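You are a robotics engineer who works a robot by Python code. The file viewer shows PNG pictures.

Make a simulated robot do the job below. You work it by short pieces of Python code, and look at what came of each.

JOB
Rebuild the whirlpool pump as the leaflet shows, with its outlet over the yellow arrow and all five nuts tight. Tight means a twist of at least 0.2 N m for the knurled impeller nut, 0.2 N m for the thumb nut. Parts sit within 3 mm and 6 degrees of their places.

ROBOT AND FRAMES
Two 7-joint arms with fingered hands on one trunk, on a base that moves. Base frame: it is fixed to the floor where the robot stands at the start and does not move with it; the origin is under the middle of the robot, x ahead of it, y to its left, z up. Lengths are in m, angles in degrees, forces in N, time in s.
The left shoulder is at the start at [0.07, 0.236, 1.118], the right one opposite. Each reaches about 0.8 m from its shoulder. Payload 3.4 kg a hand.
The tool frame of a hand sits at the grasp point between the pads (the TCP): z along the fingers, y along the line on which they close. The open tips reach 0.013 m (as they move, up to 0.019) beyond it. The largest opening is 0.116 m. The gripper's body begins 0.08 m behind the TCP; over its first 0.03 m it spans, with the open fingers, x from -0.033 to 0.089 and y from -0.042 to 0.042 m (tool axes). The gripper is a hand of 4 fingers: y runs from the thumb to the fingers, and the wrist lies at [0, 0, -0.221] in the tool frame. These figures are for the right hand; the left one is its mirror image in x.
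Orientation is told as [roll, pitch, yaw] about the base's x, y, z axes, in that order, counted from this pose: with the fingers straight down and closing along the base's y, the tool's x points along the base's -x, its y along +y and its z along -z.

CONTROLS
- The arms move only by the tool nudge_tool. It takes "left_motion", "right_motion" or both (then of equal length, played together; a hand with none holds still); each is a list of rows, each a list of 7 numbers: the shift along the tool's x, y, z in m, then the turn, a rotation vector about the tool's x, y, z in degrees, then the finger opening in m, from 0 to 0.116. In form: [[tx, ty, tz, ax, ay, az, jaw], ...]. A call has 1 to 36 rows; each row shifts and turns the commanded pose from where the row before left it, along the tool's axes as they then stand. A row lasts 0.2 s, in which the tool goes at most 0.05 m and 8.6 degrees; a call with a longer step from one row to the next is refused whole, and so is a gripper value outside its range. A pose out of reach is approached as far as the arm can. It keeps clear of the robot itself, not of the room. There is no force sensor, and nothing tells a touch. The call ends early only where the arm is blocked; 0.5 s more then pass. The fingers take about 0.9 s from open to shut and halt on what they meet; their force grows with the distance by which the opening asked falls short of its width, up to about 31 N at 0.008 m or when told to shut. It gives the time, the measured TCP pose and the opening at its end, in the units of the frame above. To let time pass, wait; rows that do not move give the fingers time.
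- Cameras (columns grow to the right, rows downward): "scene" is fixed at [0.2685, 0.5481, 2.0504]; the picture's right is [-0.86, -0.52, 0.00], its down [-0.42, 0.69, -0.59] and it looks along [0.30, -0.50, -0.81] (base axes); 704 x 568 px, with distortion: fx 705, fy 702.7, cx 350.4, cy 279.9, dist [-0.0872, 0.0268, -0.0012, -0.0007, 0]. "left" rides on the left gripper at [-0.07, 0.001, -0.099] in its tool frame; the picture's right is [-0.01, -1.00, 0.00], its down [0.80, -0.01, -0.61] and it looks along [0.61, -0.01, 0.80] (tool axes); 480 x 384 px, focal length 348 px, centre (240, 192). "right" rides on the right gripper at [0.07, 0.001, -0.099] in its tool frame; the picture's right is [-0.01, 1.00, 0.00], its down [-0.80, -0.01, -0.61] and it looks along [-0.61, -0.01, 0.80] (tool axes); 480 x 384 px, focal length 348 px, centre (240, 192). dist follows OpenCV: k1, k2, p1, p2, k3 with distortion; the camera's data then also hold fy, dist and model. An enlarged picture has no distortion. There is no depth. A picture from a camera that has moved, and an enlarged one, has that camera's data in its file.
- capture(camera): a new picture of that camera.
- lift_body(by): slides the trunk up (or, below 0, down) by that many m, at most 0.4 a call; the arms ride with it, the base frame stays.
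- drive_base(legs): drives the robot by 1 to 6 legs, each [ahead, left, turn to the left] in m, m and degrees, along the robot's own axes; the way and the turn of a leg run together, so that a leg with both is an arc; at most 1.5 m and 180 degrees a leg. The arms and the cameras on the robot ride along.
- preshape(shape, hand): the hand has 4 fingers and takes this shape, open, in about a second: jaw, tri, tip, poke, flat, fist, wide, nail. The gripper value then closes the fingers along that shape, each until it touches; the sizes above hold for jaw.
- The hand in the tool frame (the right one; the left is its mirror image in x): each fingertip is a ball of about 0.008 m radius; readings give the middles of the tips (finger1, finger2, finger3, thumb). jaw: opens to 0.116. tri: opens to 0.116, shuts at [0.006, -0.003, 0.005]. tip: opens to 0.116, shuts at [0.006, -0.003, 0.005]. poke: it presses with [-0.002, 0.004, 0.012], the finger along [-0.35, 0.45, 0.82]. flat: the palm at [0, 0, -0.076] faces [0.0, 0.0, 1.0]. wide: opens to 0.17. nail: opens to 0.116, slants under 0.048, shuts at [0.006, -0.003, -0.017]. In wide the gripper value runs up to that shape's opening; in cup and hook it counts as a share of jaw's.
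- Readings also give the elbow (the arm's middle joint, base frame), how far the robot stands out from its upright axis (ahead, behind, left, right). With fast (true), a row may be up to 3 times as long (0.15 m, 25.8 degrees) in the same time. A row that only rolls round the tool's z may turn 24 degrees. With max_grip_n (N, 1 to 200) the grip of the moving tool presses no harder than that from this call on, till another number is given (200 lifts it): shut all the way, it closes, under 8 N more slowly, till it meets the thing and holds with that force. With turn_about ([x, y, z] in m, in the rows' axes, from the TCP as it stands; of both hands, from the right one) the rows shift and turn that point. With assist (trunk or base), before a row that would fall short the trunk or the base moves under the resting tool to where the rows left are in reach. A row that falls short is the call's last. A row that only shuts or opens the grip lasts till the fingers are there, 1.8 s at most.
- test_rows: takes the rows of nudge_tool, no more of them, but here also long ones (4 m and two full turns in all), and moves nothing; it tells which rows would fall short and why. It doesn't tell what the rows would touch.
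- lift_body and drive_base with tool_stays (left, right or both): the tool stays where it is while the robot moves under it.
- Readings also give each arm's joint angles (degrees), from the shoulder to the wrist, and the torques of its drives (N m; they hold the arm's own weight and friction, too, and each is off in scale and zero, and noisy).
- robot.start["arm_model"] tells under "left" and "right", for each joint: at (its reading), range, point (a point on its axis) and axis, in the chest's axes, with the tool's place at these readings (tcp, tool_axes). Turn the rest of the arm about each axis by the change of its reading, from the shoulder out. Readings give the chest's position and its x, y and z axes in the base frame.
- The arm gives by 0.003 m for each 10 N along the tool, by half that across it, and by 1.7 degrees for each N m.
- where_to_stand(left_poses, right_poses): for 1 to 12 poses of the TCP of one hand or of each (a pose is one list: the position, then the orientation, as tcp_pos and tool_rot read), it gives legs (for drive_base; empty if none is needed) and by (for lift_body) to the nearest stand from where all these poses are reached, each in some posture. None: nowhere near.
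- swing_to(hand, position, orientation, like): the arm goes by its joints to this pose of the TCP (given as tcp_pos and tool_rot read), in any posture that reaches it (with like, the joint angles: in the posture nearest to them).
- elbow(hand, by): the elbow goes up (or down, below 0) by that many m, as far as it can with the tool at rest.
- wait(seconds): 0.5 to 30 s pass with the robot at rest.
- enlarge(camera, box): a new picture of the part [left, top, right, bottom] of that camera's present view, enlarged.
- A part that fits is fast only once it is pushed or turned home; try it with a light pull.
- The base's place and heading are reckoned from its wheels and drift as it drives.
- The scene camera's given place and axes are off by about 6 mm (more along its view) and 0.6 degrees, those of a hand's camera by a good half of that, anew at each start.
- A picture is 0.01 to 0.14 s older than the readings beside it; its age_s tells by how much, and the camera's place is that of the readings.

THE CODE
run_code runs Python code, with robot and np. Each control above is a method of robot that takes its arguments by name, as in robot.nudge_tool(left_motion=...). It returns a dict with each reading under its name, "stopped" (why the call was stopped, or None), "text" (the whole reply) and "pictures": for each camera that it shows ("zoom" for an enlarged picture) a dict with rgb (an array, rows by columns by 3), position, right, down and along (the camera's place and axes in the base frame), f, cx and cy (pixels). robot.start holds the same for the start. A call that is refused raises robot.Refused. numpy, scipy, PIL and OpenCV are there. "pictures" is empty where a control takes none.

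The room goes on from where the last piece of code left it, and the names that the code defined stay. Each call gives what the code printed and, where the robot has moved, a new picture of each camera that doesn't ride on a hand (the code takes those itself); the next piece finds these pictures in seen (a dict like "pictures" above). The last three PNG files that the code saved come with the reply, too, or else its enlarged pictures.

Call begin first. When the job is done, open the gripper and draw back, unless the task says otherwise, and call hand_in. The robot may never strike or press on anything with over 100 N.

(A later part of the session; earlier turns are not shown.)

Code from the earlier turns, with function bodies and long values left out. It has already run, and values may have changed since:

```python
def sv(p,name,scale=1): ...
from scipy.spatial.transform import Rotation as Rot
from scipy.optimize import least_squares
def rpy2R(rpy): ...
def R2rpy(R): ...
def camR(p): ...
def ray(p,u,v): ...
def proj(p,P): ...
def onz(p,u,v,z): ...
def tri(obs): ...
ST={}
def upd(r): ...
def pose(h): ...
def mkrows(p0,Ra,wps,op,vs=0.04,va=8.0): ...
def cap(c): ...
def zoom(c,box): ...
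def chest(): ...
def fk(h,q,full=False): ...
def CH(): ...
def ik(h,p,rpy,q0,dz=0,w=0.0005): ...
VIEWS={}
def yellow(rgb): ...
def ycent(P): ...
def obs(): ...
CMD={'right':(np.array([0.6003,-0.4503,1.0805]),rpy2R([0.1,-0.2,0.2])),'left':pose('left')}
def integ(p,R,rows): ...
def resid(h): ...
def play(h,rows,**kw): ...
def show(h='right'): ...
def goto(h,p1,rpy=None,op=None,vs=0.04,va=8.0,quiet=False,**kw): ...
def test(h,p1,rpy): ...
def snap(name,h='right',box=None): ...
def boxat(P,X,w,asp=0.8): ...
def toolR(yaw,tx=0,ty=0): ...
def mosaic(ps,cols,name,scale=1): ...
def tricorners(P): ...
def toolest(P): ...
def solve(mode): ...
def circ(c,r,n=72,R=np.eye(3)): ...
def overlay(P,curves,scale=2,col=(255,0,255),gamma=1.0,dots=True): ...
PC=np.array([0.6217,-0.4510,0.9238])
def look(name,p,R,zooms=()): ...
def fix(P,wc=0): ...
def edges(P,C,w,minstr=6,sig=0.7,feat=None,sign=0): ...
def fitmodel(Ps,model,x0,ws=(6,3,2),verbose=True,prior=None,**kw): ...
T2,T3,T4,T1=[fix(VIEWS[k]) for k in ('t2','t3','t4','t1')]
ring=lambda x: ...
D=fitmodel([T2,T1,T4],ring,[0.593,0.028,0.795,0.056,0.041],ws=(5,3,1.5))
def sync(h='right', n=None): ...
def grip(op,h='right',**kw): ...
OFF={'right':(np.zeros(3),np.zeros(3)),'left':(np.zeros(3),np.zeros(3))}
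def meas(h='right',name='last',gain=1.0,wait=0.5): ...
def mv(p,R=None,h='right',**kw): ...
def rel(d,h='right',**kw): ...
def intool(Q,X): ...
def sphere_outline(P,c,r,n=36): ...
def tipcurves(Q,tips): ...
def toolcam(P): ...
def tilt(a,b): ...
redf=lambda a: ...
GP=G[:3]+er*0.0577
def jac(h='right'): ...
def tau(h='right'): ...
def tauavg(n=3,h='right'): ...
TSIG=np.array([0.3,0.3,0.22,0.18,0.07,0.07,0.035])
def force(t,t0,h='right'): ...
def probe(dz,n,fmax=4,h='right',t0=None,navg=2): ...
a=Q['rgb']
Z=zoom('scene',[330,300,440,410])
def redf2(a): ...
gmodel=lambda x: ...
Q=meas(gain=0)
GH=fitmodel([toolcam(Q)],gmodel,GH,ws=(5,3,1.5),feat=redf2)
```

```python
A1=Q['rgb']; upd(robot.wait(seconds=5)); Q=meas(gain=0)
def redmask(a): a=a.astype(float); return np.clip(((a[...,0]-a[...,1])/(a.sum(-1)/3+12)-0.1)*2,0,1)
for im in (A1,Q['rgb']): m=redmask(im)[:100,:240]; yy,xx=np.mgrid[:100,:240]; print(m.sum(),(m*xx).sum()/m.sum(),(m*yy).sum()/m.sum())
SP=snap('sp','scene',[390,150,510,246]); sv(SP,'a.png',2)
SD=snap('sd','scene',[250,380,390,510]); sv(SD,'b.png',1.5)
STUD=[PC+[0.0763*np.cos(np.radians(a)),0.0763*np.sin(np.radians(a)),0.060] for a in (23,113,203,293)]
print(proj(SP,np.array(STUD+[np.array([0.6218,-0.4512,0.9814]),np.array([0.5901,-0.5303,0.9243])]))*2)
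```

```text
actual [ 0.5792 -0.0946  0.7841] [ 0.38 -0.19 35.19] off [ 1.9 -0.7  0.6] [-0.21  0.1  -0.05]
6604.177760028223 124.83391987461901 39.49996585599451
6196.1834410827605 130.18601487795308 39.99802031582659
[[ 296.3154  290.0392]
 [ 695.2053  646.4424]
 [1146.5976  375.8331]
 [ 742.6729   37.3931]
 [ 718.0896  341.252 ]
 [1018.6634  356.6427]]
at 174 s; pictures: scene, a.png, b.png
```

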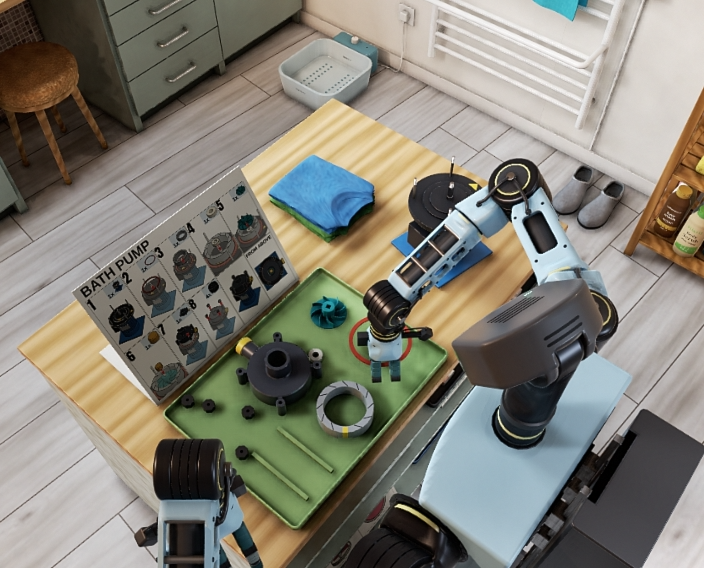

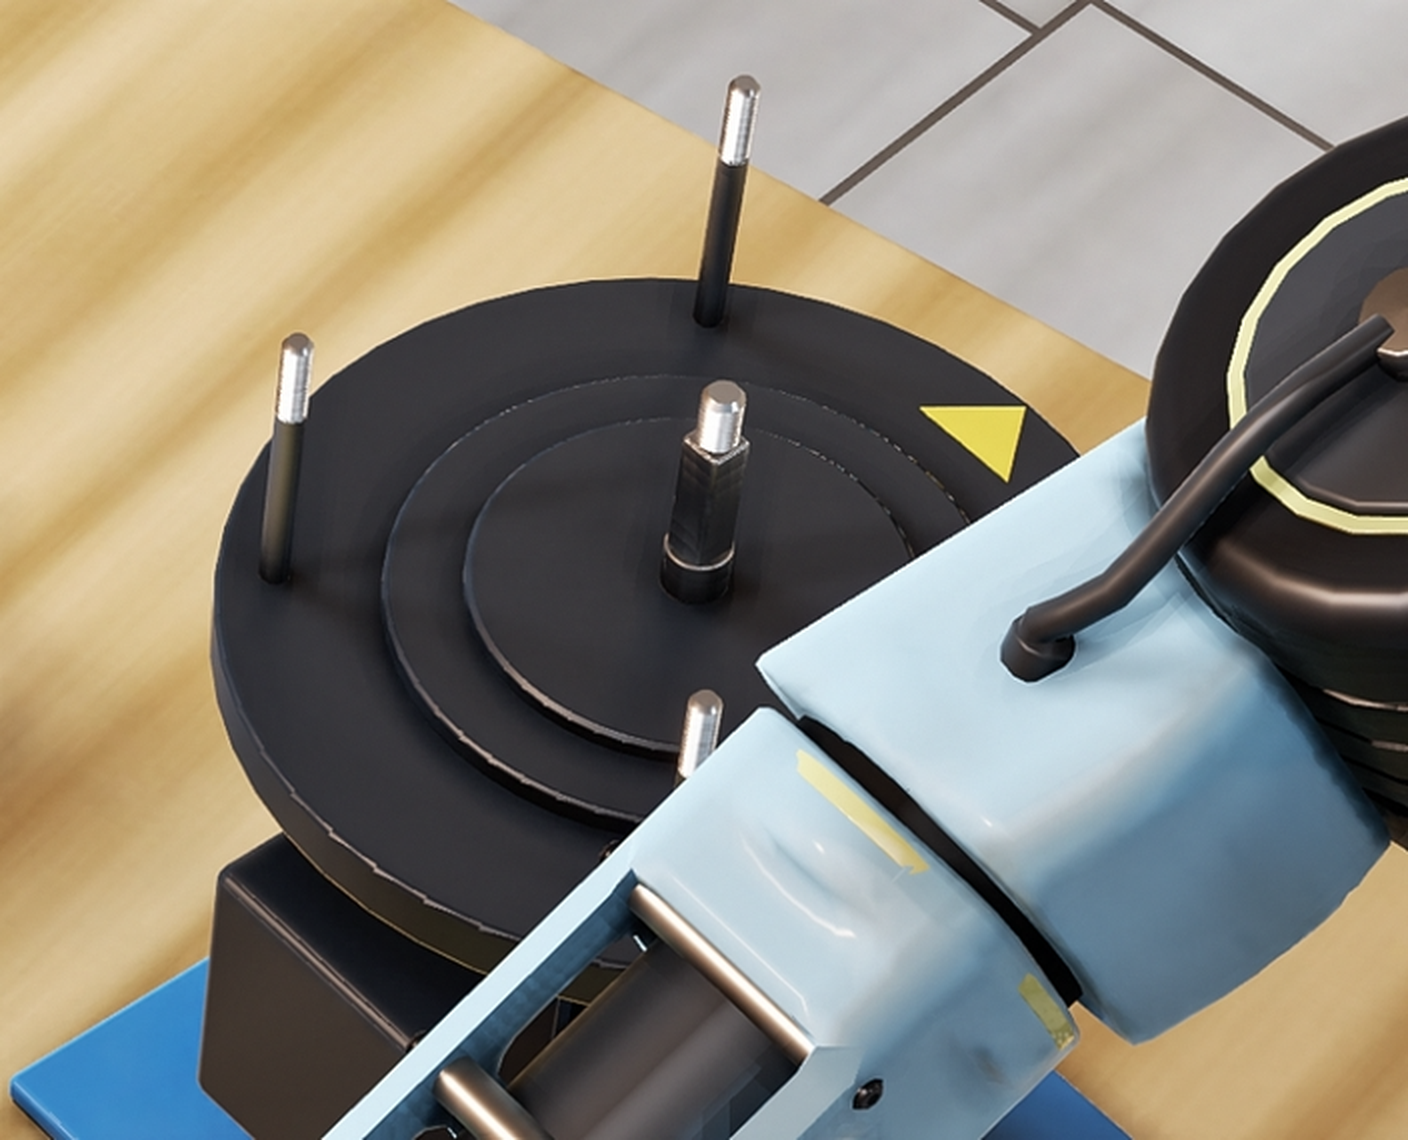

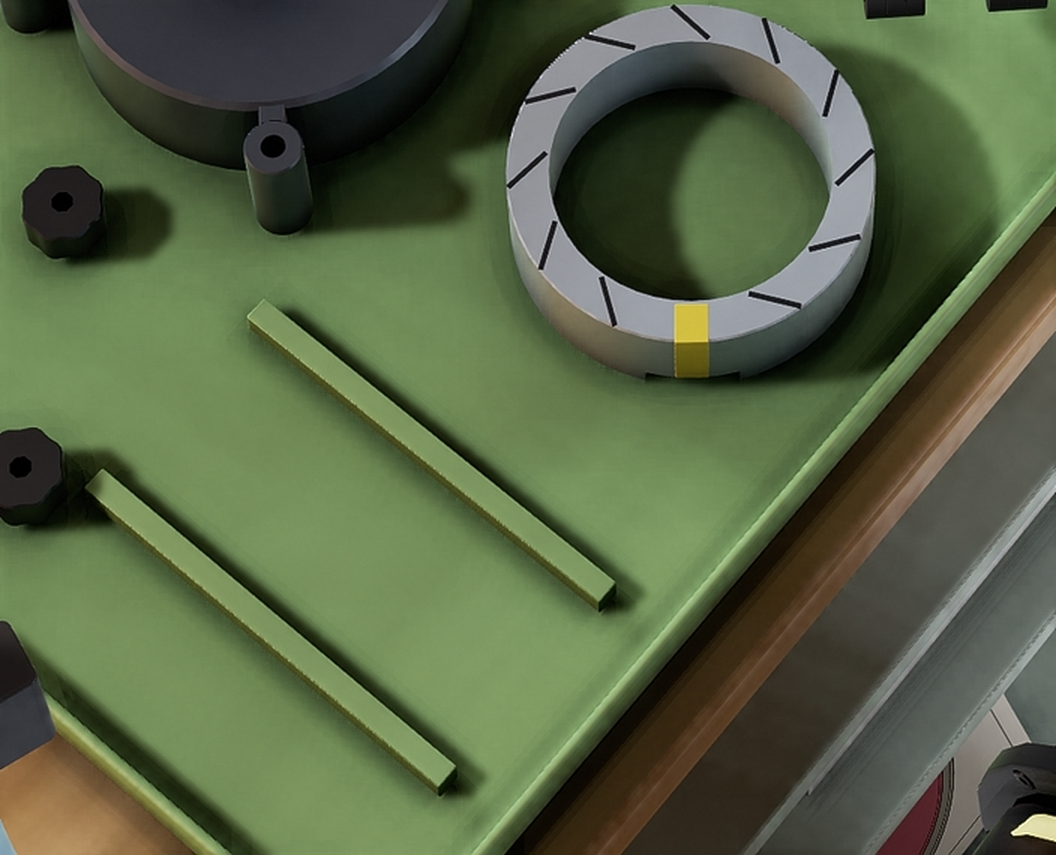

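```python
g1=fix(VIEWS['g1'])
lug,e=tri([(T2,168/1.5,367/1.5),(T3,111/1.5,117/1.5)]); print(lug,e)
n4,e=tri([(T2,193/1.5,495/1.5),(T3,168/1.5,311/1.5),(g1,203/2,356/2)]); print(n4,e)
pts=[(SP,STUD[0],(297/2,342/2)),(SP,STUD[1],(704/2,698/2)),(SP,STUD[3],(744/2,83/2)),(SP,[0.6218,-0.4512,0.9814],(723/2,392/2)),(SP,[0.5901,-0.5303,0.9243],(1026/2,407/2)),(SP,[0.5844,-0.5106,0.9243],(1007/2,481/2)),(SP,[0.6069,-0.5193,0.9243],(920/2,408/2)),
 (SD,n4,(21/1.5,467/1.5)),(SD,lug,(273/1.5,146/1.5)),(SD,[0.5677,0.0723,0.7987],(691/1.5,323/1.5)),(SD,D[:3],(691/1.5,172.5/1.5))]
def sfix(P,x=None):
    x=SX if x is None else x
    Q=dict(P); Q['position']=np.array(P['position'])+x[:3]; Q['right'],Q['down'],Q['along']=camR(P)@Rot.from_rotvec(x[3:]).as_matrix().T; return Q
def f(x): return np.r_[np.concatenate([(proj(sfix(P,x),np.array(X))[0]-np.array(uv)-0.25)/P['f']*1400/0.5 for P,X,uv in pts]),x[:3]/0.012,x[3:]/0.015]
s=least_squares(f,np.zeros(6),x_scale=1e-3); SX=s.x; print(SX,(s.fun[:-6]*0.5).round(1))
rel([0,0,0.02],vs=0.008); Q=meas(gain=0)
SZ=sfix(zoom('scene',[330,290,440,390]))
def toolview(S,Q):
    # express a world camera in the tool frame of Q
    T=dict(S); T['position']=Q['eR'].T@(S['position']-Q['ep']); T['right'],T['down'],T['along']=camR(S)@Q['eR']; return T
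GH=fitmodel([toolcam(Q),toolview(SZ,Q)],gmodel,[0,-0.0577,-0.009,0,0],ws=(5,3,1.5),feat=redf2); print(np.degrees(GH[3:]))
sv({'rgb':overlay(toolcam(Q),gmodel(GH),2,col=(0,255,255),gamma=0.7)},'a.png');sv({'rgb':overlay(toolview(SZ,Q),gmodel(GH),1.3,col=(0,255,255),gamma=0.7)},'b.png')
```

```text
[0.704  0.0935 0.8047] [0.0006, 0.0006]
[0.717  0.2063 0.7818] [0.001, 0.0011, 0.0005]
[ 0.0013 -0.0035  0.0039 -0.0015 -0.0025  0.0005] [ 0.9 -0.3 -0.6 -0.1  0.7  0.7  0.1 -0.1 -0.3 -0.3  0.1  0.1 -0.2  0.   0.5 -0.1 -1.2  2.3  0.1 -0.  -0.  -2.3]
right cmd [ 0.5781 -0.0936  0.803 ] [ 0.3 -0.3 35.1] res [ 1.2 -1.2  2. ] [0.1 0.1 0.1] op 0.001 q [99.1, 46.2, -123.7, 120.5, -98.6, 63.2, 121.2] tau [11.04, -0.15, 5.14, 0.01, 0.02, 0.11, -0.01]
  actual [ 0.5795 -0.0952  0.8049] [ 0.33 -0.13 35.13] off [ 1.9 -0.7  0.6] [-0.21  0.1  -0.05]
fit [ 0.0001 -0.0578 -0.005  -0.0586 -0.0257] n 226 med 0.46
[-3.3583 -1.4731]
at 175 s; pictures: scene, a.png, b.png
```

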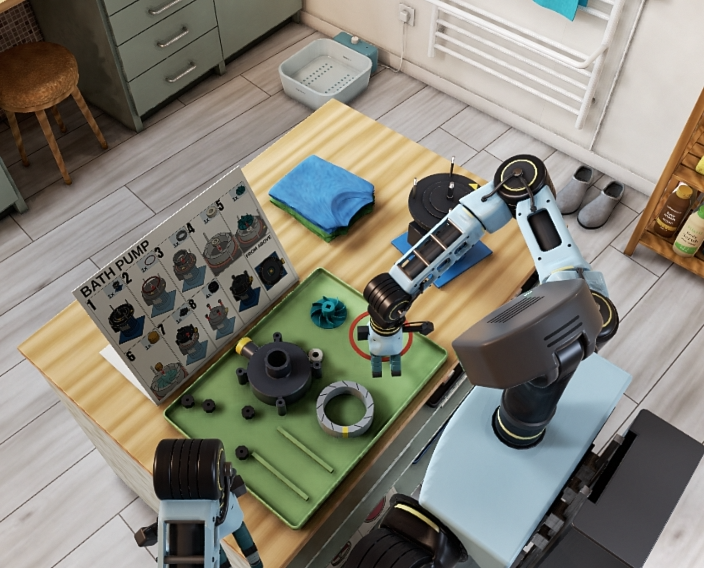

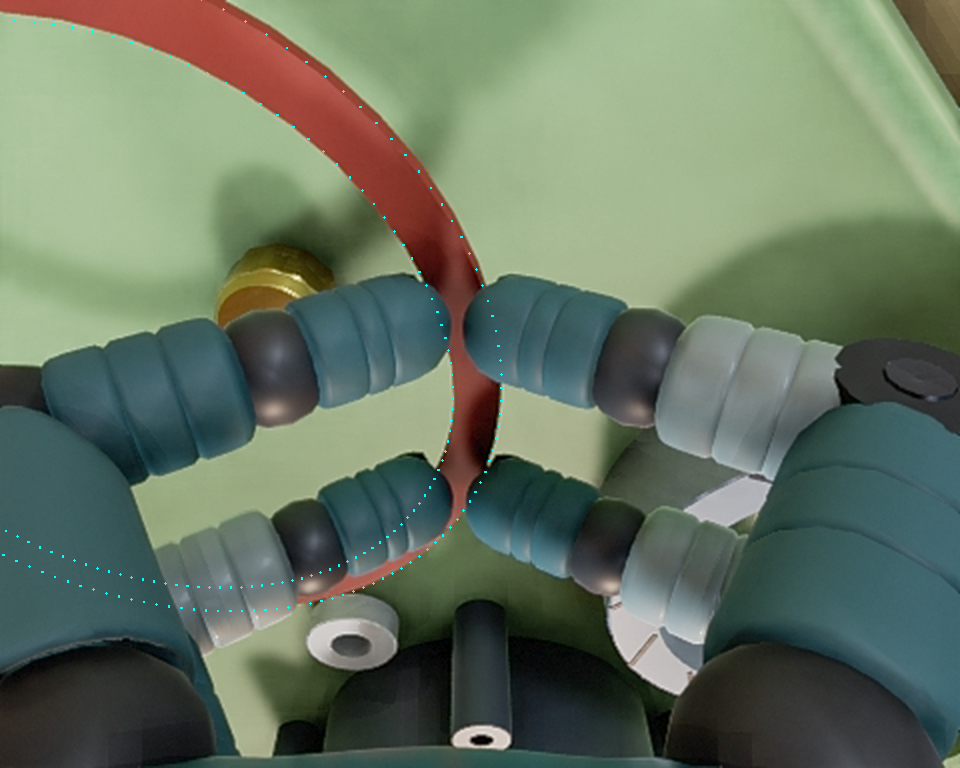

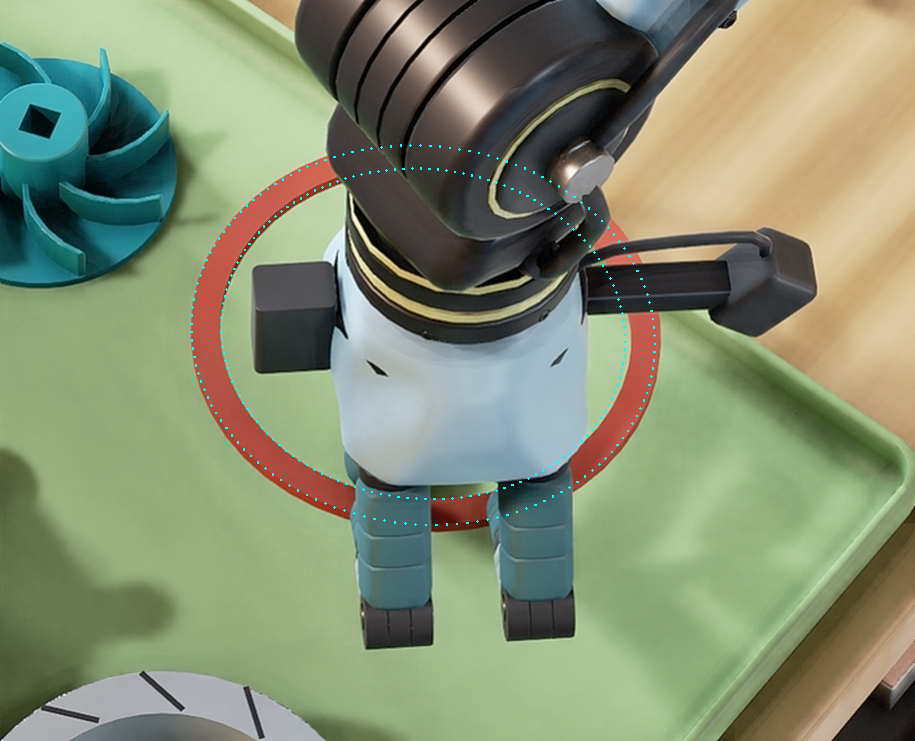

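```python
def held_red():
    P=cap('right'); return redmask(P['rgb'])[:100,:240].sum().round()
mv([0.60,-0.12,0.83],[0,0,158],vs=0.01,va=4); print(held_red())
mv([0.60,-0.20,1.01],[0,0,158],vs=0.012,va=4); print(held_red(),ST['right_opening'])
Rg=rpy2R([0,0,158]); tgt=PC-Rg@np.array([0,-0.0577,0])
if held_red()>3000:
    mv([tgt[0],tgt[1],1.01],Rg,vs=0.015); Q=meas(); 
    mv([tgt[0],tgt[1],1.0],Rg,vs=0.01); Q=meas(gain=0.5)
    SZ=sfix(zoom('scene',[390,140,510,236]))
    GH=fitmodel([toolcam(Q),toolview(SZ,Q)],gmodel,GH,ws=(5,3,1.5),feat=redf2); print(np.degrees(GH[3:]))
    sv({'rgb':overlay(toolcam(Q),gmodel(GH),2,col=(0,255,255),gamma=0.7)},'a.png');sv({'rgb':overlay(toolview(SZ,Q),gmodel(GH),1.3,col=(0,255,255),gamma=0.7)},'b.png')
```

```text
right cmd [ 0.5981 -0.1193  0.8294] [ -0.2   0.  158.1] res [0.5 0.4 0.9] [-0.3  0.  -0.2] op 0.0022 q [106.2, 48.5, -125.8, 118.7, -92.0, 64.3, -8.7] tau [10.03, -1.18, 4.9, -0.69, -0.06, 0.0, -0.05]
7235.0
right cmd [ 0.5981 -0.1993  1.0094] [ -0.2   0.  158.1] res [2.2 0.9 2.3] [-0.2  0.  -0.2] op 0.0 q [125.0, 65.1, -114.0, 116.7, -73.9, 91.0, -27.3] tau [9.55, -3.62, 5.23, -2.34, -0.01, 0.05, 0.05]
2426.0 0.0
at 186 s; pictures: scene
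```

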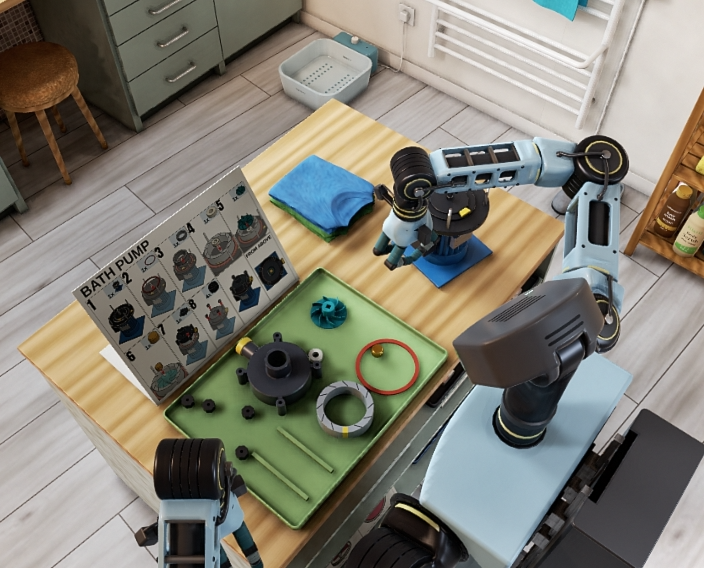

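```python
grip(0.116)
r=upd(robot.preshape(shape='jaw',hand='right'))
mv([0.59,-0.11,0.86],[0,0,158]); Qb=meas(name='gb')
mv([0.58,-0.12,0.86],[0,0,60]); Qa=meas(name='ga')
SZ=sfix(zoom('scene',[330,300,450,420]))
g0=onz(sfix(seen['scene']),387,367,0.769); print(g0)
G=fitmodel([Qa,Qb],ring,[g0[0],g0[1],0.769,0.0652,0.0568],ws=(6,4,2,1.5),feat=redf)
mosaic([overlay(P,ring(G),1.5,col=(0,255,255)) for P in (Qa,Qb)],2,'a.png')
sv({'rgb':overlay(SZ,ring(G),1.3,col=(0,255,255))},'b.png')
```

```text
op 0.1151 tips [[0.0186, 0.0652, 0.0054], [-0.0191, 0.0651, 0.0042], [-0.0189, -0.065, 0.005], [0.0191, -0.0658, 0.0045]]
right cmd [ 0.5881 -0.1093  0.8594] [ -0.2   0.  158.1] res [ 2.4 -1.7  3.5] [-0.4  0.1 -0.2] op 0.1154 q [109.1, 49.9, -123.4, 122.3, -89.5, 68.0, -7.2] tau [10.12, -0.81, 4.94, -0.48, -0.11, -0.11, -0.02]
  actual [ 0.5904 -0.112   0.8621] [  0.11   0.12 157.97] off [ 2.3 -2.8  2.7] [-0.36  0.03 -0.09]
right cmd [ 0.5777 -0.1172  0.8573] [ 0.2 -0.3 60.1] res [ 0.8 -1.1  1.6] [-0.2  0.3 -0.1] op 0.1154 q [109.1, 52.3, -124.6, 124.3, -90.9, 67.7, 90.7] tau [10.58, -0.69, 4.9, -0.5, -0.01, 0.08, 0.04]
  actual [ 0.579  -0.1184  0.8584] [ 0.26  0.05 60.14] off [ 1.3 -1.1  1.1] [-0.26  0.28  0.05]
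[ 0.5735 -0.1035  0.769 ]
fit [ 0.5743 -0.1062  0.7689  0.0659  0.0571] n 226 med 0.28
at 194 s; pictures: scene, a.png, b.png
```

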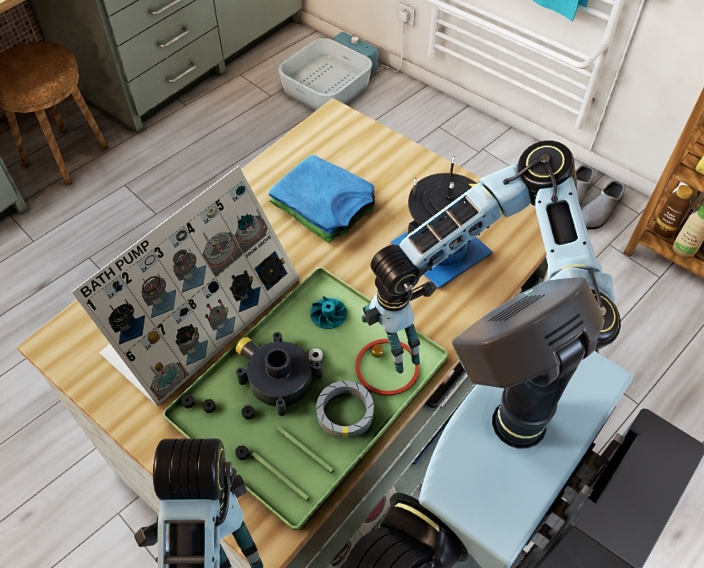

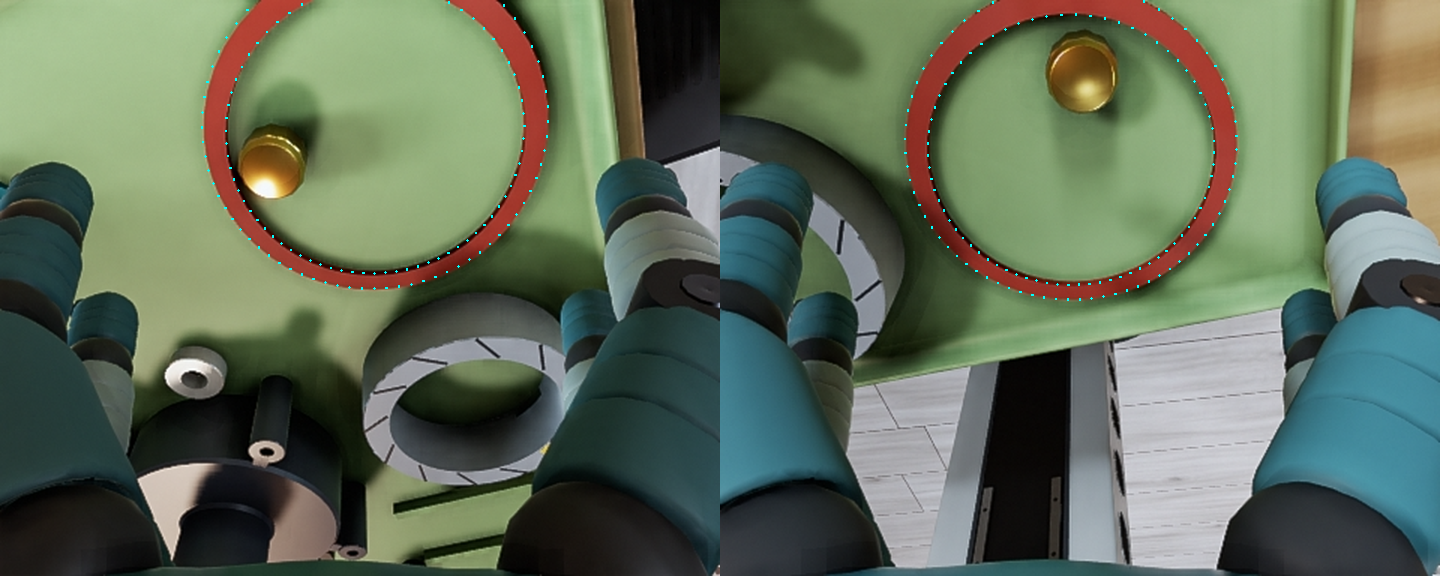

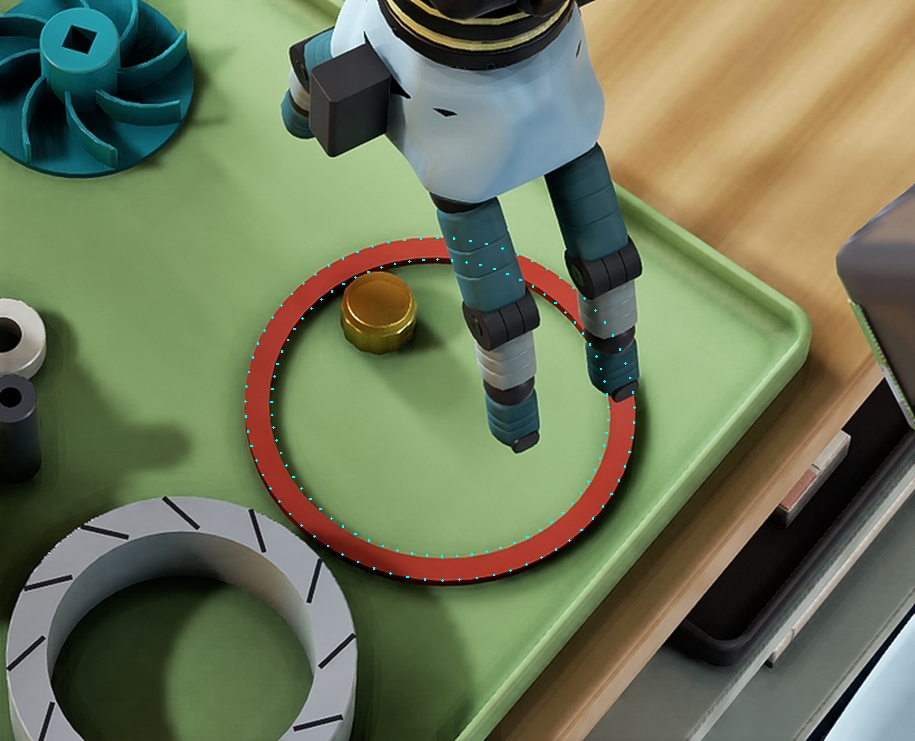

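```python
grip(0.012)
mv([0.672,-0.095,0.83],[0,0,82],vs=0.02); Q=meas(gain=0.7); sv(Q,'a.png',1.5)
mv([0.672,-0.095,0.787],[0,0,82],vs=0.01); Q=meas(gain=0.5)
probe(0.001,14,fmax=5); Q=meas(gain=0); print(ST['right_fingertips']); sv(Q,'b.png',1.5)
Z=sfix(zoom('scene',[290,290,400,380])); sv(Z,'c.png',1.3)
rel([0,0,0.06],vs=0.02)
```

```text
op 0.0128 tips [[0.0192, 0.0107, 0.0031], [-0.0191, 0.0098, 0.0034], [-0.0187, -0.0105, 0.0028], [0.0194, -0.0113, 0.0027]]
right cmd [ 0.6707 -0.0939  0.8289] [-0.2 -0.3 82. ] res [ 2.8 -1.4 -0.2] [-0.5  0.   0. ] op 0.0119 q [99.5, 36.0, -119.5, 99.5, -86.4, 65.3, 60.6] tau [13.38, 0.02, 5.18, -0.92, -0.1, -0.1, 0.02]
  actual [ 0.6735 -0.0958  0.8287] [-0.43  0.17 82.02] off [ 2.4 -1.7  0.2] [-0.43 -0.01  0.06]
right cmd [ 0.6696 -0.0933  0.7868] [ 0.1 -0.4 81.9] res [ 1.3 -1.5  0.8] [-0.2  0.1  0.1] op 0.0119 q [96.6, 33.7, -122.9, 96.5, -87.3, 60.2, 60.4] tau [12.57, -0.78, 4.96, -1.05, -0.11, -0.06, 0.01]
  actual [ 0.6705 -0.0947  0.7872] [-0.01 -0.18 81.99] off [ 1.6 -1.5  0.3] [-0.34 -0.02  0.05]
z_nom 0.7861 dev [-0.1  0.1  1.5] F [ 0.1 -0.2  0.3] fz 0.3 t7 -0.01 op 0.0119
z_nom 0.7851 dev [0.5 0.6 0.8] F [-0.3 -0.1  0.6] fz 0.3 t7 0.02 op 0.0119
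z_nom 0.7841 dev [-1.2  1.   0.6] F [-0.2 -0.3  1.3] fz 1.0 t7 0.01 op 0.0119
z_nom 0.7831 dev [0.6 1.3 0.5] F [-0.3 -0.3  1.2] fz 0.8 t7 -0.02 op 0.0119
z_nom 0.7821 dev [-0.7  1.3  0.2] F [-0.  -0.2  0.8] fz 0.7 t7 0.00 op 0.0119
z_nom 0.7811 dev [-1.   0.3  0.5] F [-0.1 -0.1  0.5] fz 0.4 t7 0.01 op 0.0119
z_nom 0.7801 dev [1.2 1.  1.7] F [-0.2 -0.1  0.9] fz 0.6 t7 -0.02 op 0.0119
z_nom 0.7791 dev [-0.6  0.1  0.1] F [-0.2 -0.1  0.8] fz 0.5 t7 -0.01 op 0.0119
z_nom 0.7781 dev [-0.3  0.4  1.2] F [-0.2 -0.2  0.7] fz 0.4 t7 -0.02 op 0.0119
z_nom 0.7771 dev [-0.2  0.4  2. ] F [-0.4 -0.5  3.6] fz 3.1 t7 -0.01 op 0.012
z_nom 0.7761 dev [-0.8  0.6  3. ] F [ 1.  -0.8  3.6] fz 4.3 t7 0.02 op 0.0124
z_nom 0.7751 dev [-0.3  0.6  3.8] F [ 0.3 -0.9  6.2] fz 6.1 t7 0.00 op 0.0125
  actual [ 0.6712 -0.0939  0.7792] [-0.13  0.04 81.86] off [ 1.6 -1.5  0.3] [-0.34 -0.02  0.05]
[[0.0191, 0.013, 0.0055], [-0.0187, 0.0141, 0.0042], [-0.0195, -0.0137, 0.0042], [0.0183, -0.0144, 0.0052]]
right cmd [ 0.6696 -0.0933  0.8348] [ 0.1 -0.4 81.9] res [1.6 0.2 2.3] [-0.4  0.1 -0. ] op 0.0108 q [101.8, 36.2, -119.9, 100.2, -84.1, 66.0, 60.2] tau [12.93, -0.98, 5.72, -1.14, 0.0, 0.08, -0.01]
at 215 s; pictures: scene, a.png, b.png, c.png
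```

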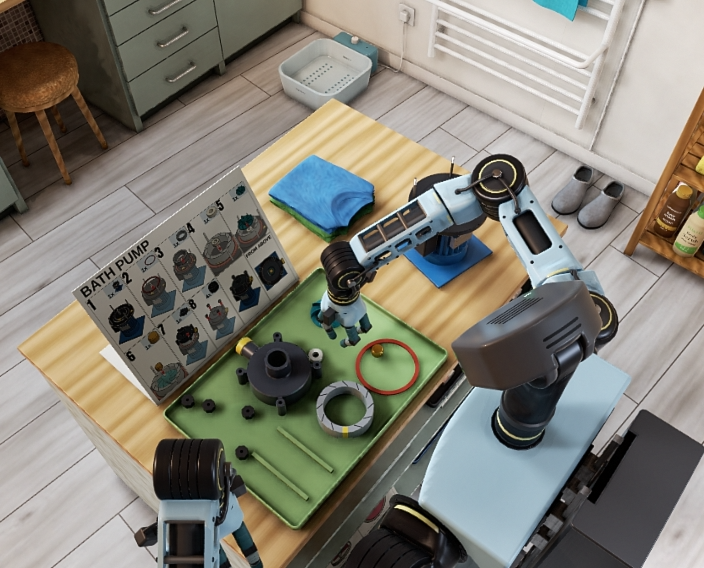

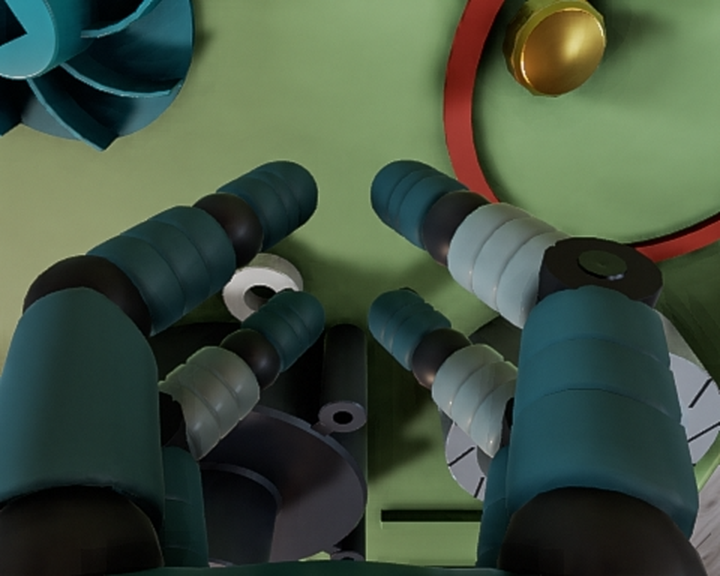

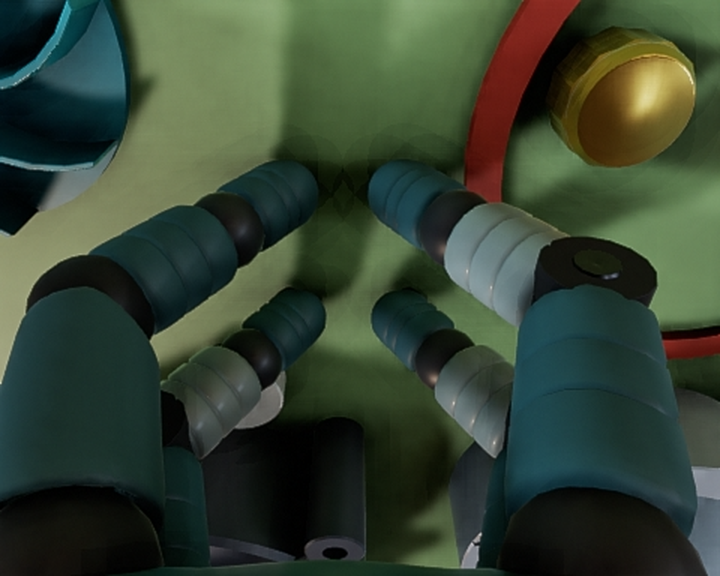

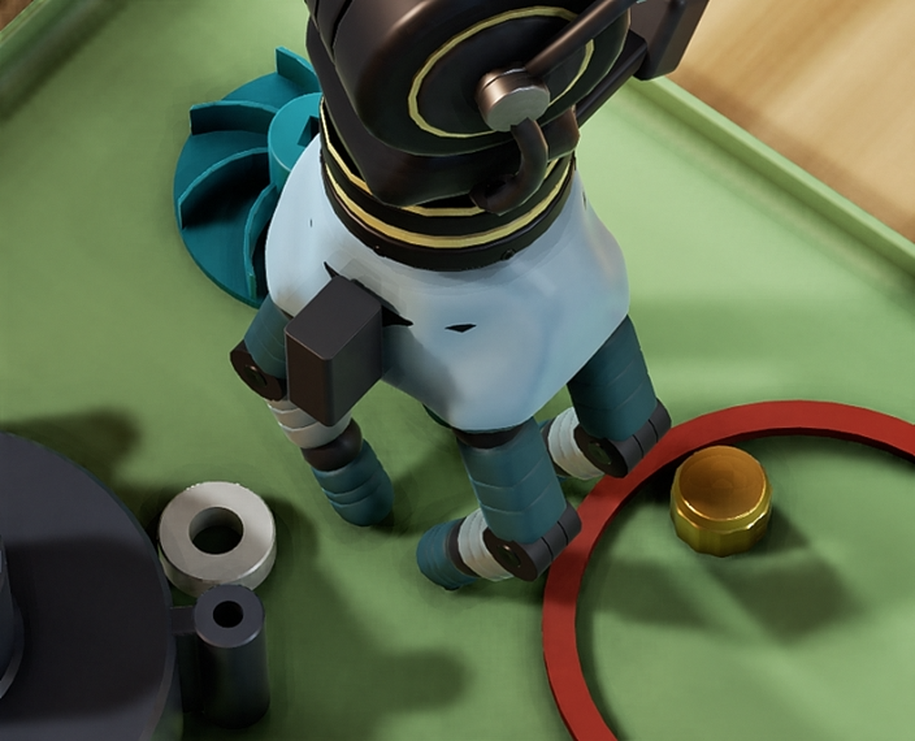

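```python
FLOOR=0.7665
show('left'); print(ST['left_elbow'],ST['chest position'])
PL=cap('left'); tp,tR=pose('left'); print(tR.T@(PL['position']-tp),camR(PL)@tR)
```

```text
left cmd [0.5614 0.397  1.1003] [-0.1 -0.1 63.3] res [ 1.3  0.6 -0.6] [-0.  -0.1 -0. ] op 0.116 q [156.6, 87.4, -117.9, 131.1, -60.7, 116.2, 31.3] tau [4.35, -6.89, 3.99, -2.41, -0.15, -0.01, 0.04]
[0.3939, 0.6072, 1.1745] [0.2315, 0.1191, 1.1449]
[-0.0681  0.0021 -0.0996] [[-0.0092 -1.      0.0015]
 [ 0.7944 -0.0083 -0.6074]
 [ 0.6074 -0.0044  0.7944]]
at 215 s; pictures: none, as the robot has not moved
```

```python
grip(0.116); r=upd(robot.preshape(shape='nail',hand='right')); grip(0.022)
ang=np.radians(250); er=np.array([np.cos(ang),np.sin(ang),0]); GP=G[:3]+er*0.058
mv([GP[0],GP[1],0.81],[0,0,160],vs=0.02); Q=meas(gain=0.7)
mv([GP[0],GP[1],0.766],[0,0,160],vs=0.01); Q=meas(gain=0.5); a=overlay(Q,ring(G),1,col=(0,255,255))
probe(0.0015,6,fmax=3.5)
grip(0.0,max_grip_n=5); Q=meas(gain=0); b=Q['rgb']; show()
rel([0,0,0.016],vs=0.004); Q=meas(gain=0); print(ST['right_fingertips'],ST['right_opening'])
Z=zoom('right',[170,110,290,206])
mosaic([a,b,Q,Z],2,'a.png',1.5)
```

```text
op 0.1156 tips [[0.0186, 0.0649, 0.0053], [-0.0189, 0.0664, 0.0049], [-0.0196, -0.0656, 0.0048], [0.0191, -0.0664, 0.0059]]
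op 0.0223 tips [[0.0189, 0.0202, -0.0176], [-0.019, 0.019, -0.0179], [-0.0189, -0.0205, -0.0176], [0.0192, -0.0192, -0.0164]]
right cmd [ 0.5528 -0.1591  0.8097] [ -0.3  -0.1 159.9] res [ 2.5 -0.1  1.8] [-0.4 -0.2 -0.1] op 0.0234 q [104.4, 62.5, -127.9, 127.2, -100.4, 66.0, -13.1] tau [8.47, -1.55, 4.75, -0.07, 0.03, 0.05, 0.07]
  actual [ 0.5537 -0.16    0.8115] [ -0.04  -0.05 159.64] off [ 1.1 -1.   1.3] [-0.3 -0.  -0.2]
right cmd [ 0.5533 -0.1597  0.7647] [ -0.3  -0.1 160.2] res [ 1.4 -0.8  1.7] [-0.3  0.2  0. ] op 0.0234 q [92.6, 60.1, -124.7, 121.7, -107.4, 62.1, -12.6] tau [8.86, -0.33, 4.23, 0.54, -0.12, -0.08, 0.02]
  actual [ 0.555  -0.1608  0.767 ] [ -0.02  -0.04 160.16] off [ 1.4 -1.1  1.8] [-0.28  0.01 -0.12]
z_nom 0.7650 dev [-0.7  0.5  1.1] F [ 0.  -0.2  0.3] fz 0.2 t7 0.01 op 0.0234
z_nom 0.7635 dev [0.7 0.1 0.5] F [-0.1 -0.1  0.6] fz 0.5 t7 0.01 op 0.0234
z_nom 0.7620 dev [ 1.7  0.7 -0.3] F [-0.3 -0.1  1.2] fz 0.8 t7 0.02 op 0.0234
z_nom 0.7605 dev [-0.7  0.2 -0.1] F [ 0.1 -0.2  0.2] fz 0.2 t7 0.04 op 0.0234
z_nom 0.7590 dev [-0.3  0.1  0. ] F [-0.1 -0.2  0.8] fz 0.6 t7 0.00 op 0.0234
z_nom 0.7575 dev [ 0.4  0.7 -0.6] F [-0.3  0.2  2. ] fz 1.8 t7 0.03 op 0.0229
op 0.0004 tips [[0.0187, 0.0085, -0.0176], [-0.0188, 0.0092, -0.0166], [-0.0193, -0.0078, -0.0172], [0.0182, -0.0079, -0.0171]]
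  actual [ 0.5554 -0.1606  0.7575] [ -0.01   0.16 160.27] off [ 1.4 -1.1  1.8] [-0.28  0.01 -0.12]
right cmd [ 0.5533 -0.1597  0.7557] [ -0.3  -0.1 160.2] res [ 2.  -0.4  1.7] [-0.4 -0.2  0.1] op 0.0004 q [91.2, 59.3, -124.9, 120.8, -108.6, 61.0, -12.1] tau [8.31, -0.25, 3.8, 0.48, -0.01, 0.09, 0.05]
right cmd [ 0.5533 -0.1597  0.7717] [ -0.3  -0.1 160.2] res [ 1.2 -1.4  1.1] [-0.3 -0.1  0. ] op 0.0002 q [93.0, 61.0, -124.0, 122.7, -107.0, 63.2, -12.9] tau [9.58, -0.34, 4.85, 0.65, 0.02, 0.03, -0.01]
  actual [ 0.5548 -0.1605  0.7734] [  0.02   0.03 160.15] off [ 1.4 -1.1  1.8] [-0.28  0.01 -0.12]
[[0.0187, 0.0085, -0.0176], [-0.0188, 0.0092, -0.0166], [-0.0193, -0.0078, -0.0172], [0.0182, -0.0079, -0.0171]] 0.0002
at 236 s; pictures: scene, a.png
```

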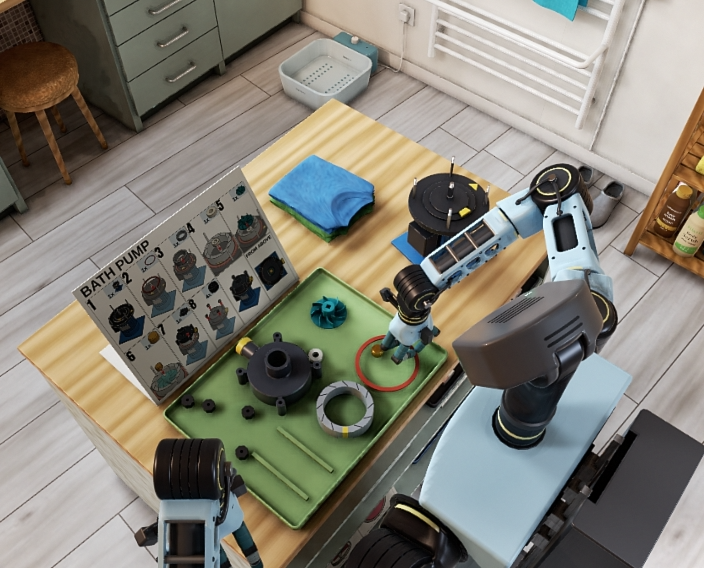

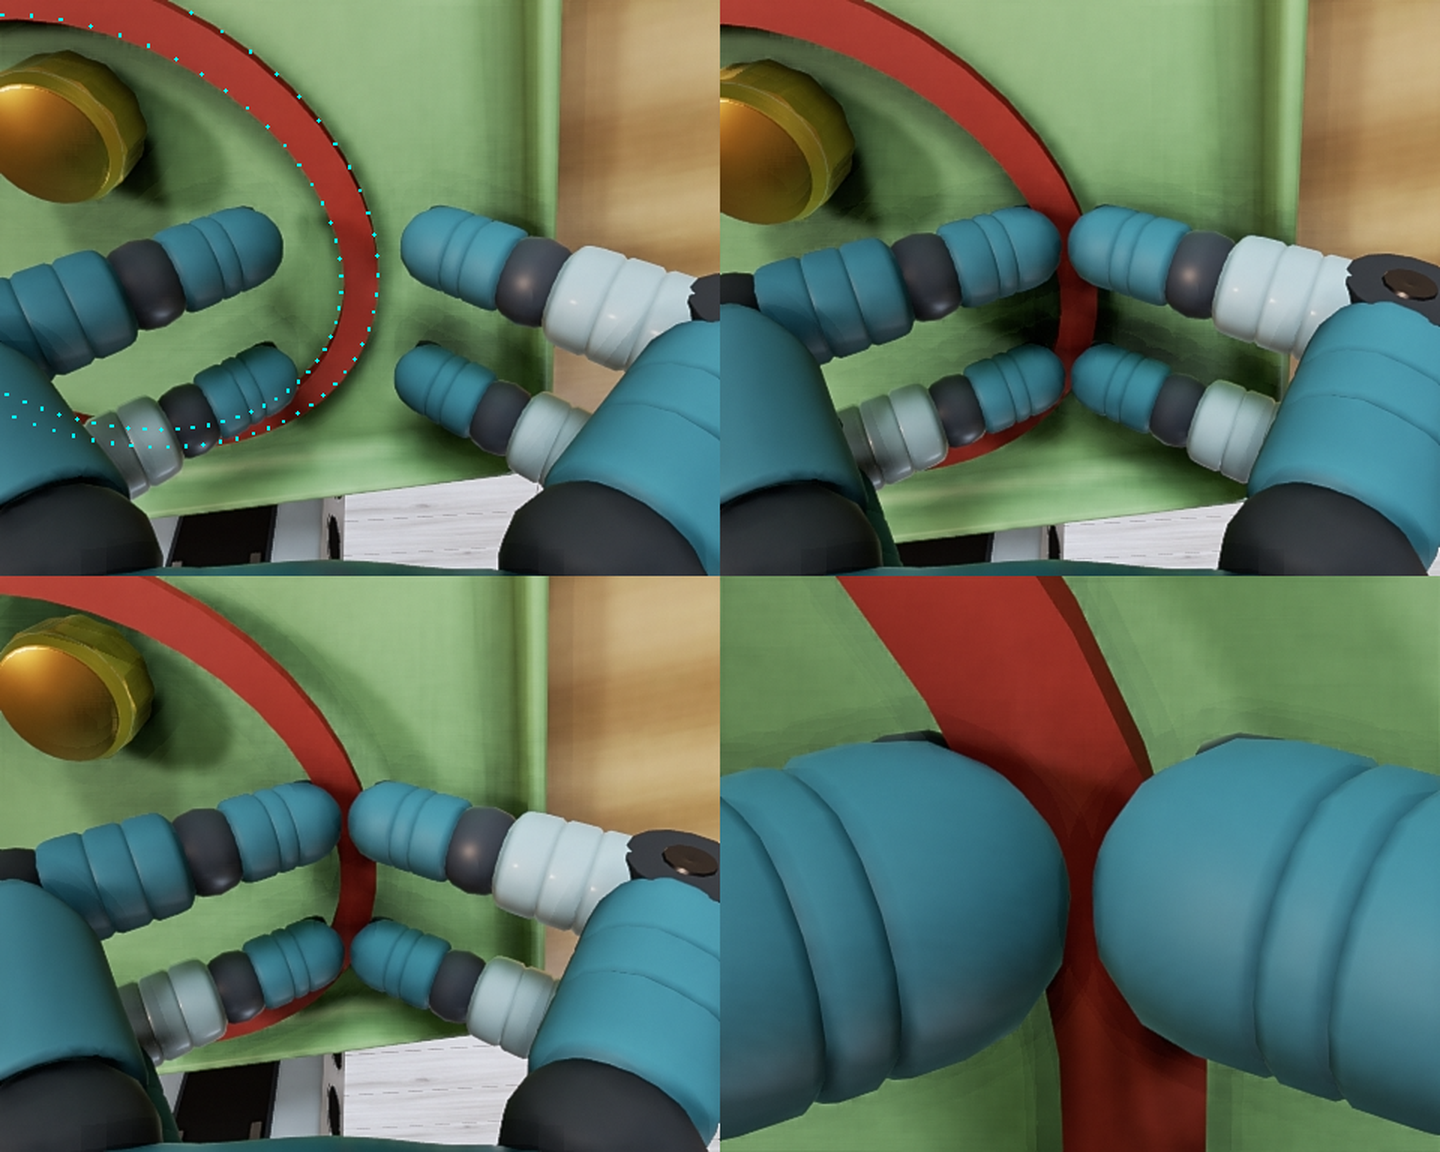

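```python
gmodel=lambda x:[circ(x[:3],0.0657,144,R=tilt(x[3],x[4])),circ(x[:3],0.057,144,R=tilt(x[3],x[4]))]
def ringsig():
    P=cap('right'); a=redf2(P['rgb'].astype(float)); out=[]
    for col in (40,120,180):
        pr=a[:130,col-2:col+3].mean(1); k=np.where(pr>40)[0]
        if len(k)==0: out.append(-1); continue
        j=k.max(); out.append(round(float(j+(pr[j]-40)/(pr[j]-pr[min(j+1,129)]+1e-6)),1))
    return out
def fitheld(box,x0):
    Q=meas(gain=0); SZ=sfix(zoom('scene',box))
    x=fitmodel([toolcam(Q),toolview(SZ,Q)],gmodel,x0,ws=(5,3,1.5),feat=redf2); print('tilt',np.degrees(x[3:]))
    sv({'rgb':overlay(toolcam(Q),gmodel(x),2,col=(0,255,255),gamma=0.7)},'a.png');sv({'rgb':overlay(toolview(SZ,Q),gmodel(x),1.3,col=(0,255,255),gamma=0.7)},'b.png'); return x
print(ringsig())
rel([0,0,0.008],vs=0.004,quiet=True); print(ringsig())
for i in range(3):
    rel([0.03,0,0.012],vs=0.012,quiet=True); rel([-0.03,0,-0.012],vs=0.012,quiet=True); print(ringsig(),ST['right_opening'])
GH=fitheld([335,305,445,405],[0,-0.058,-0.011,0,0])
```

```text
[119.1, 51.4, 100.3]
[104.0, 52.0, 99.8]
[102.5, 51.2, 99.1] 0.0001
[101.2, 50.6, 98.8] 0.0001
[106.3, 50.1, 98.3] 0.0001
  actual [ 0.5566 -0.1609  0.7816] [  0.01   0.01 160.13] off [ 1.4 -1.1  1.8] [-0.28  0.01 -0.12]
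fit [ 0.001  -0.058  -0.0081 -0.0565  0.0123] n 286 med 0.49
tilt [-3.2378  0.7072]
at 244 s; pictures: scene, a.png, b.png
```

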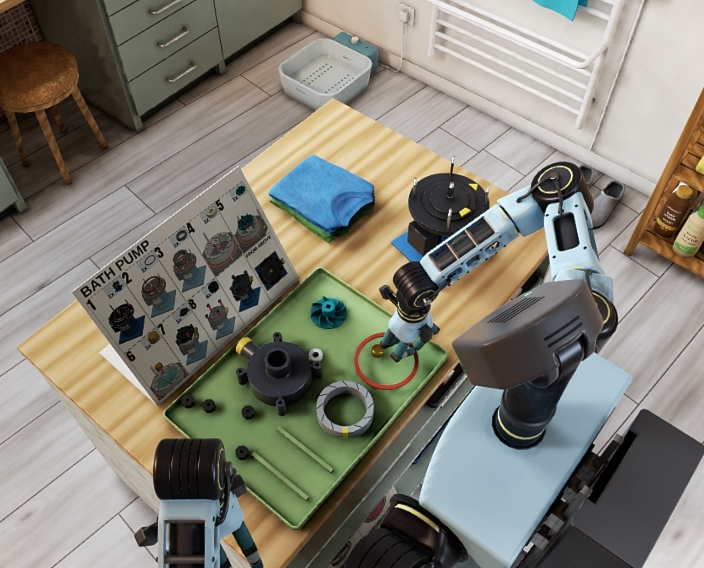

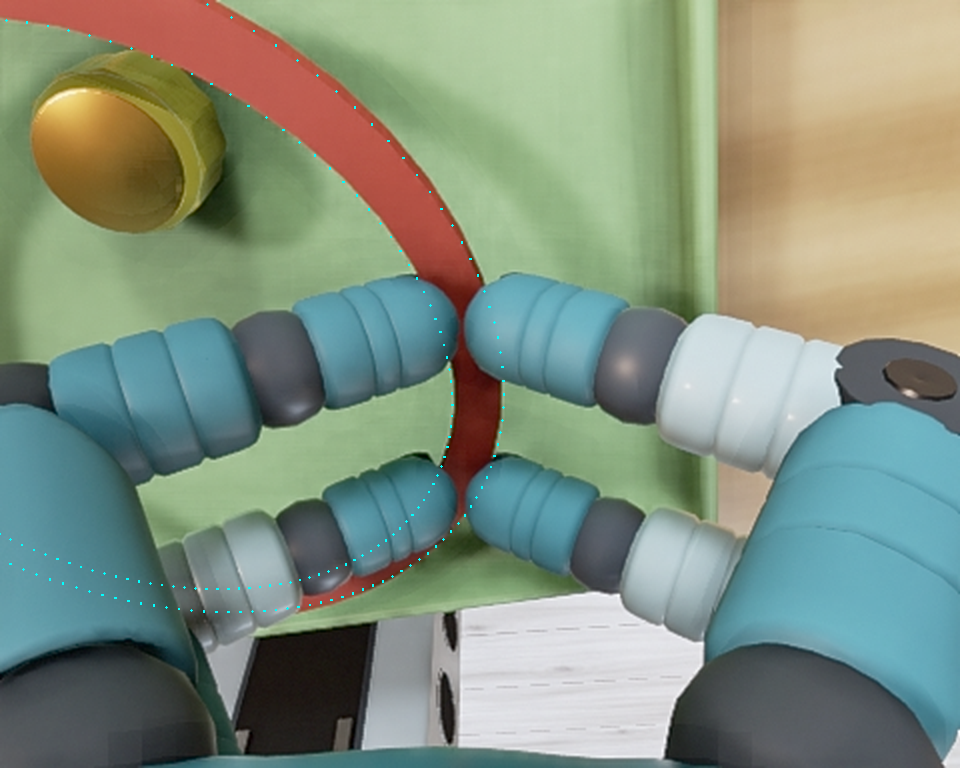

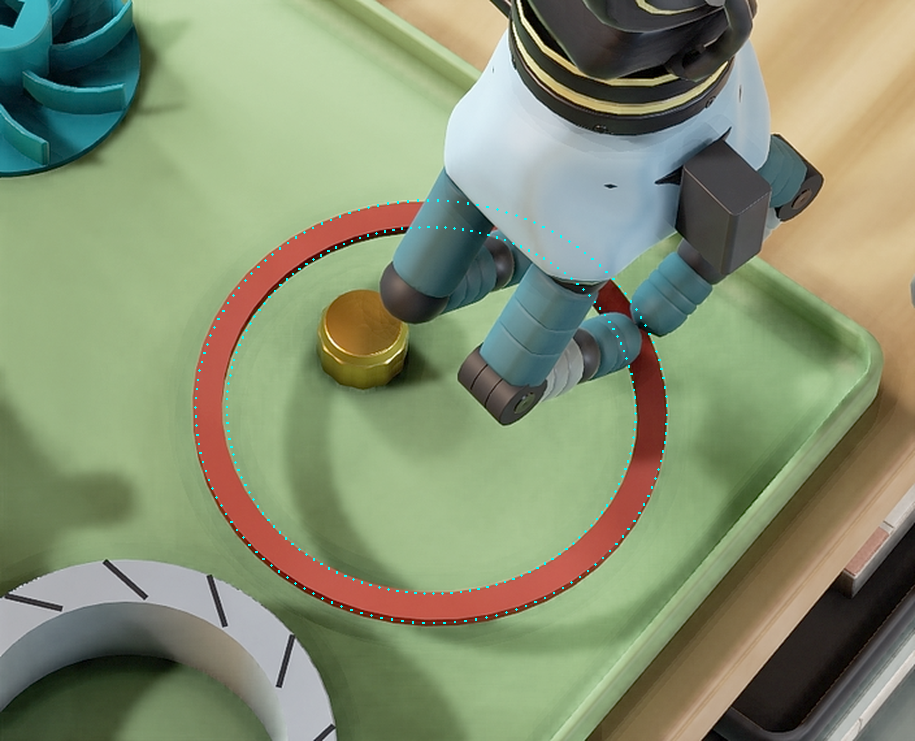

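```python
print(ringsig()[1:],ringsig()[1:])
upd(robot.wait(seconds=4)); print('wait',ringsig()[1:],ringsig()[1:])
rel([0.03,0,0.012],vs=0.003,quiet=True); rel([-0.03,0,-0.012],vs=0.003,quiet=True); print('slow',ringsig()[1:],ringsig()[1:],ST['right_opening'])
```

```text
[50.1, 98.4] [50.1, 98.3]
wait [50.1, 98.3] [50.1, 98.3]
slow [49.7, 98.1] [49.7, 98.1] 0.0001
at 253 s; pictures: scene
```

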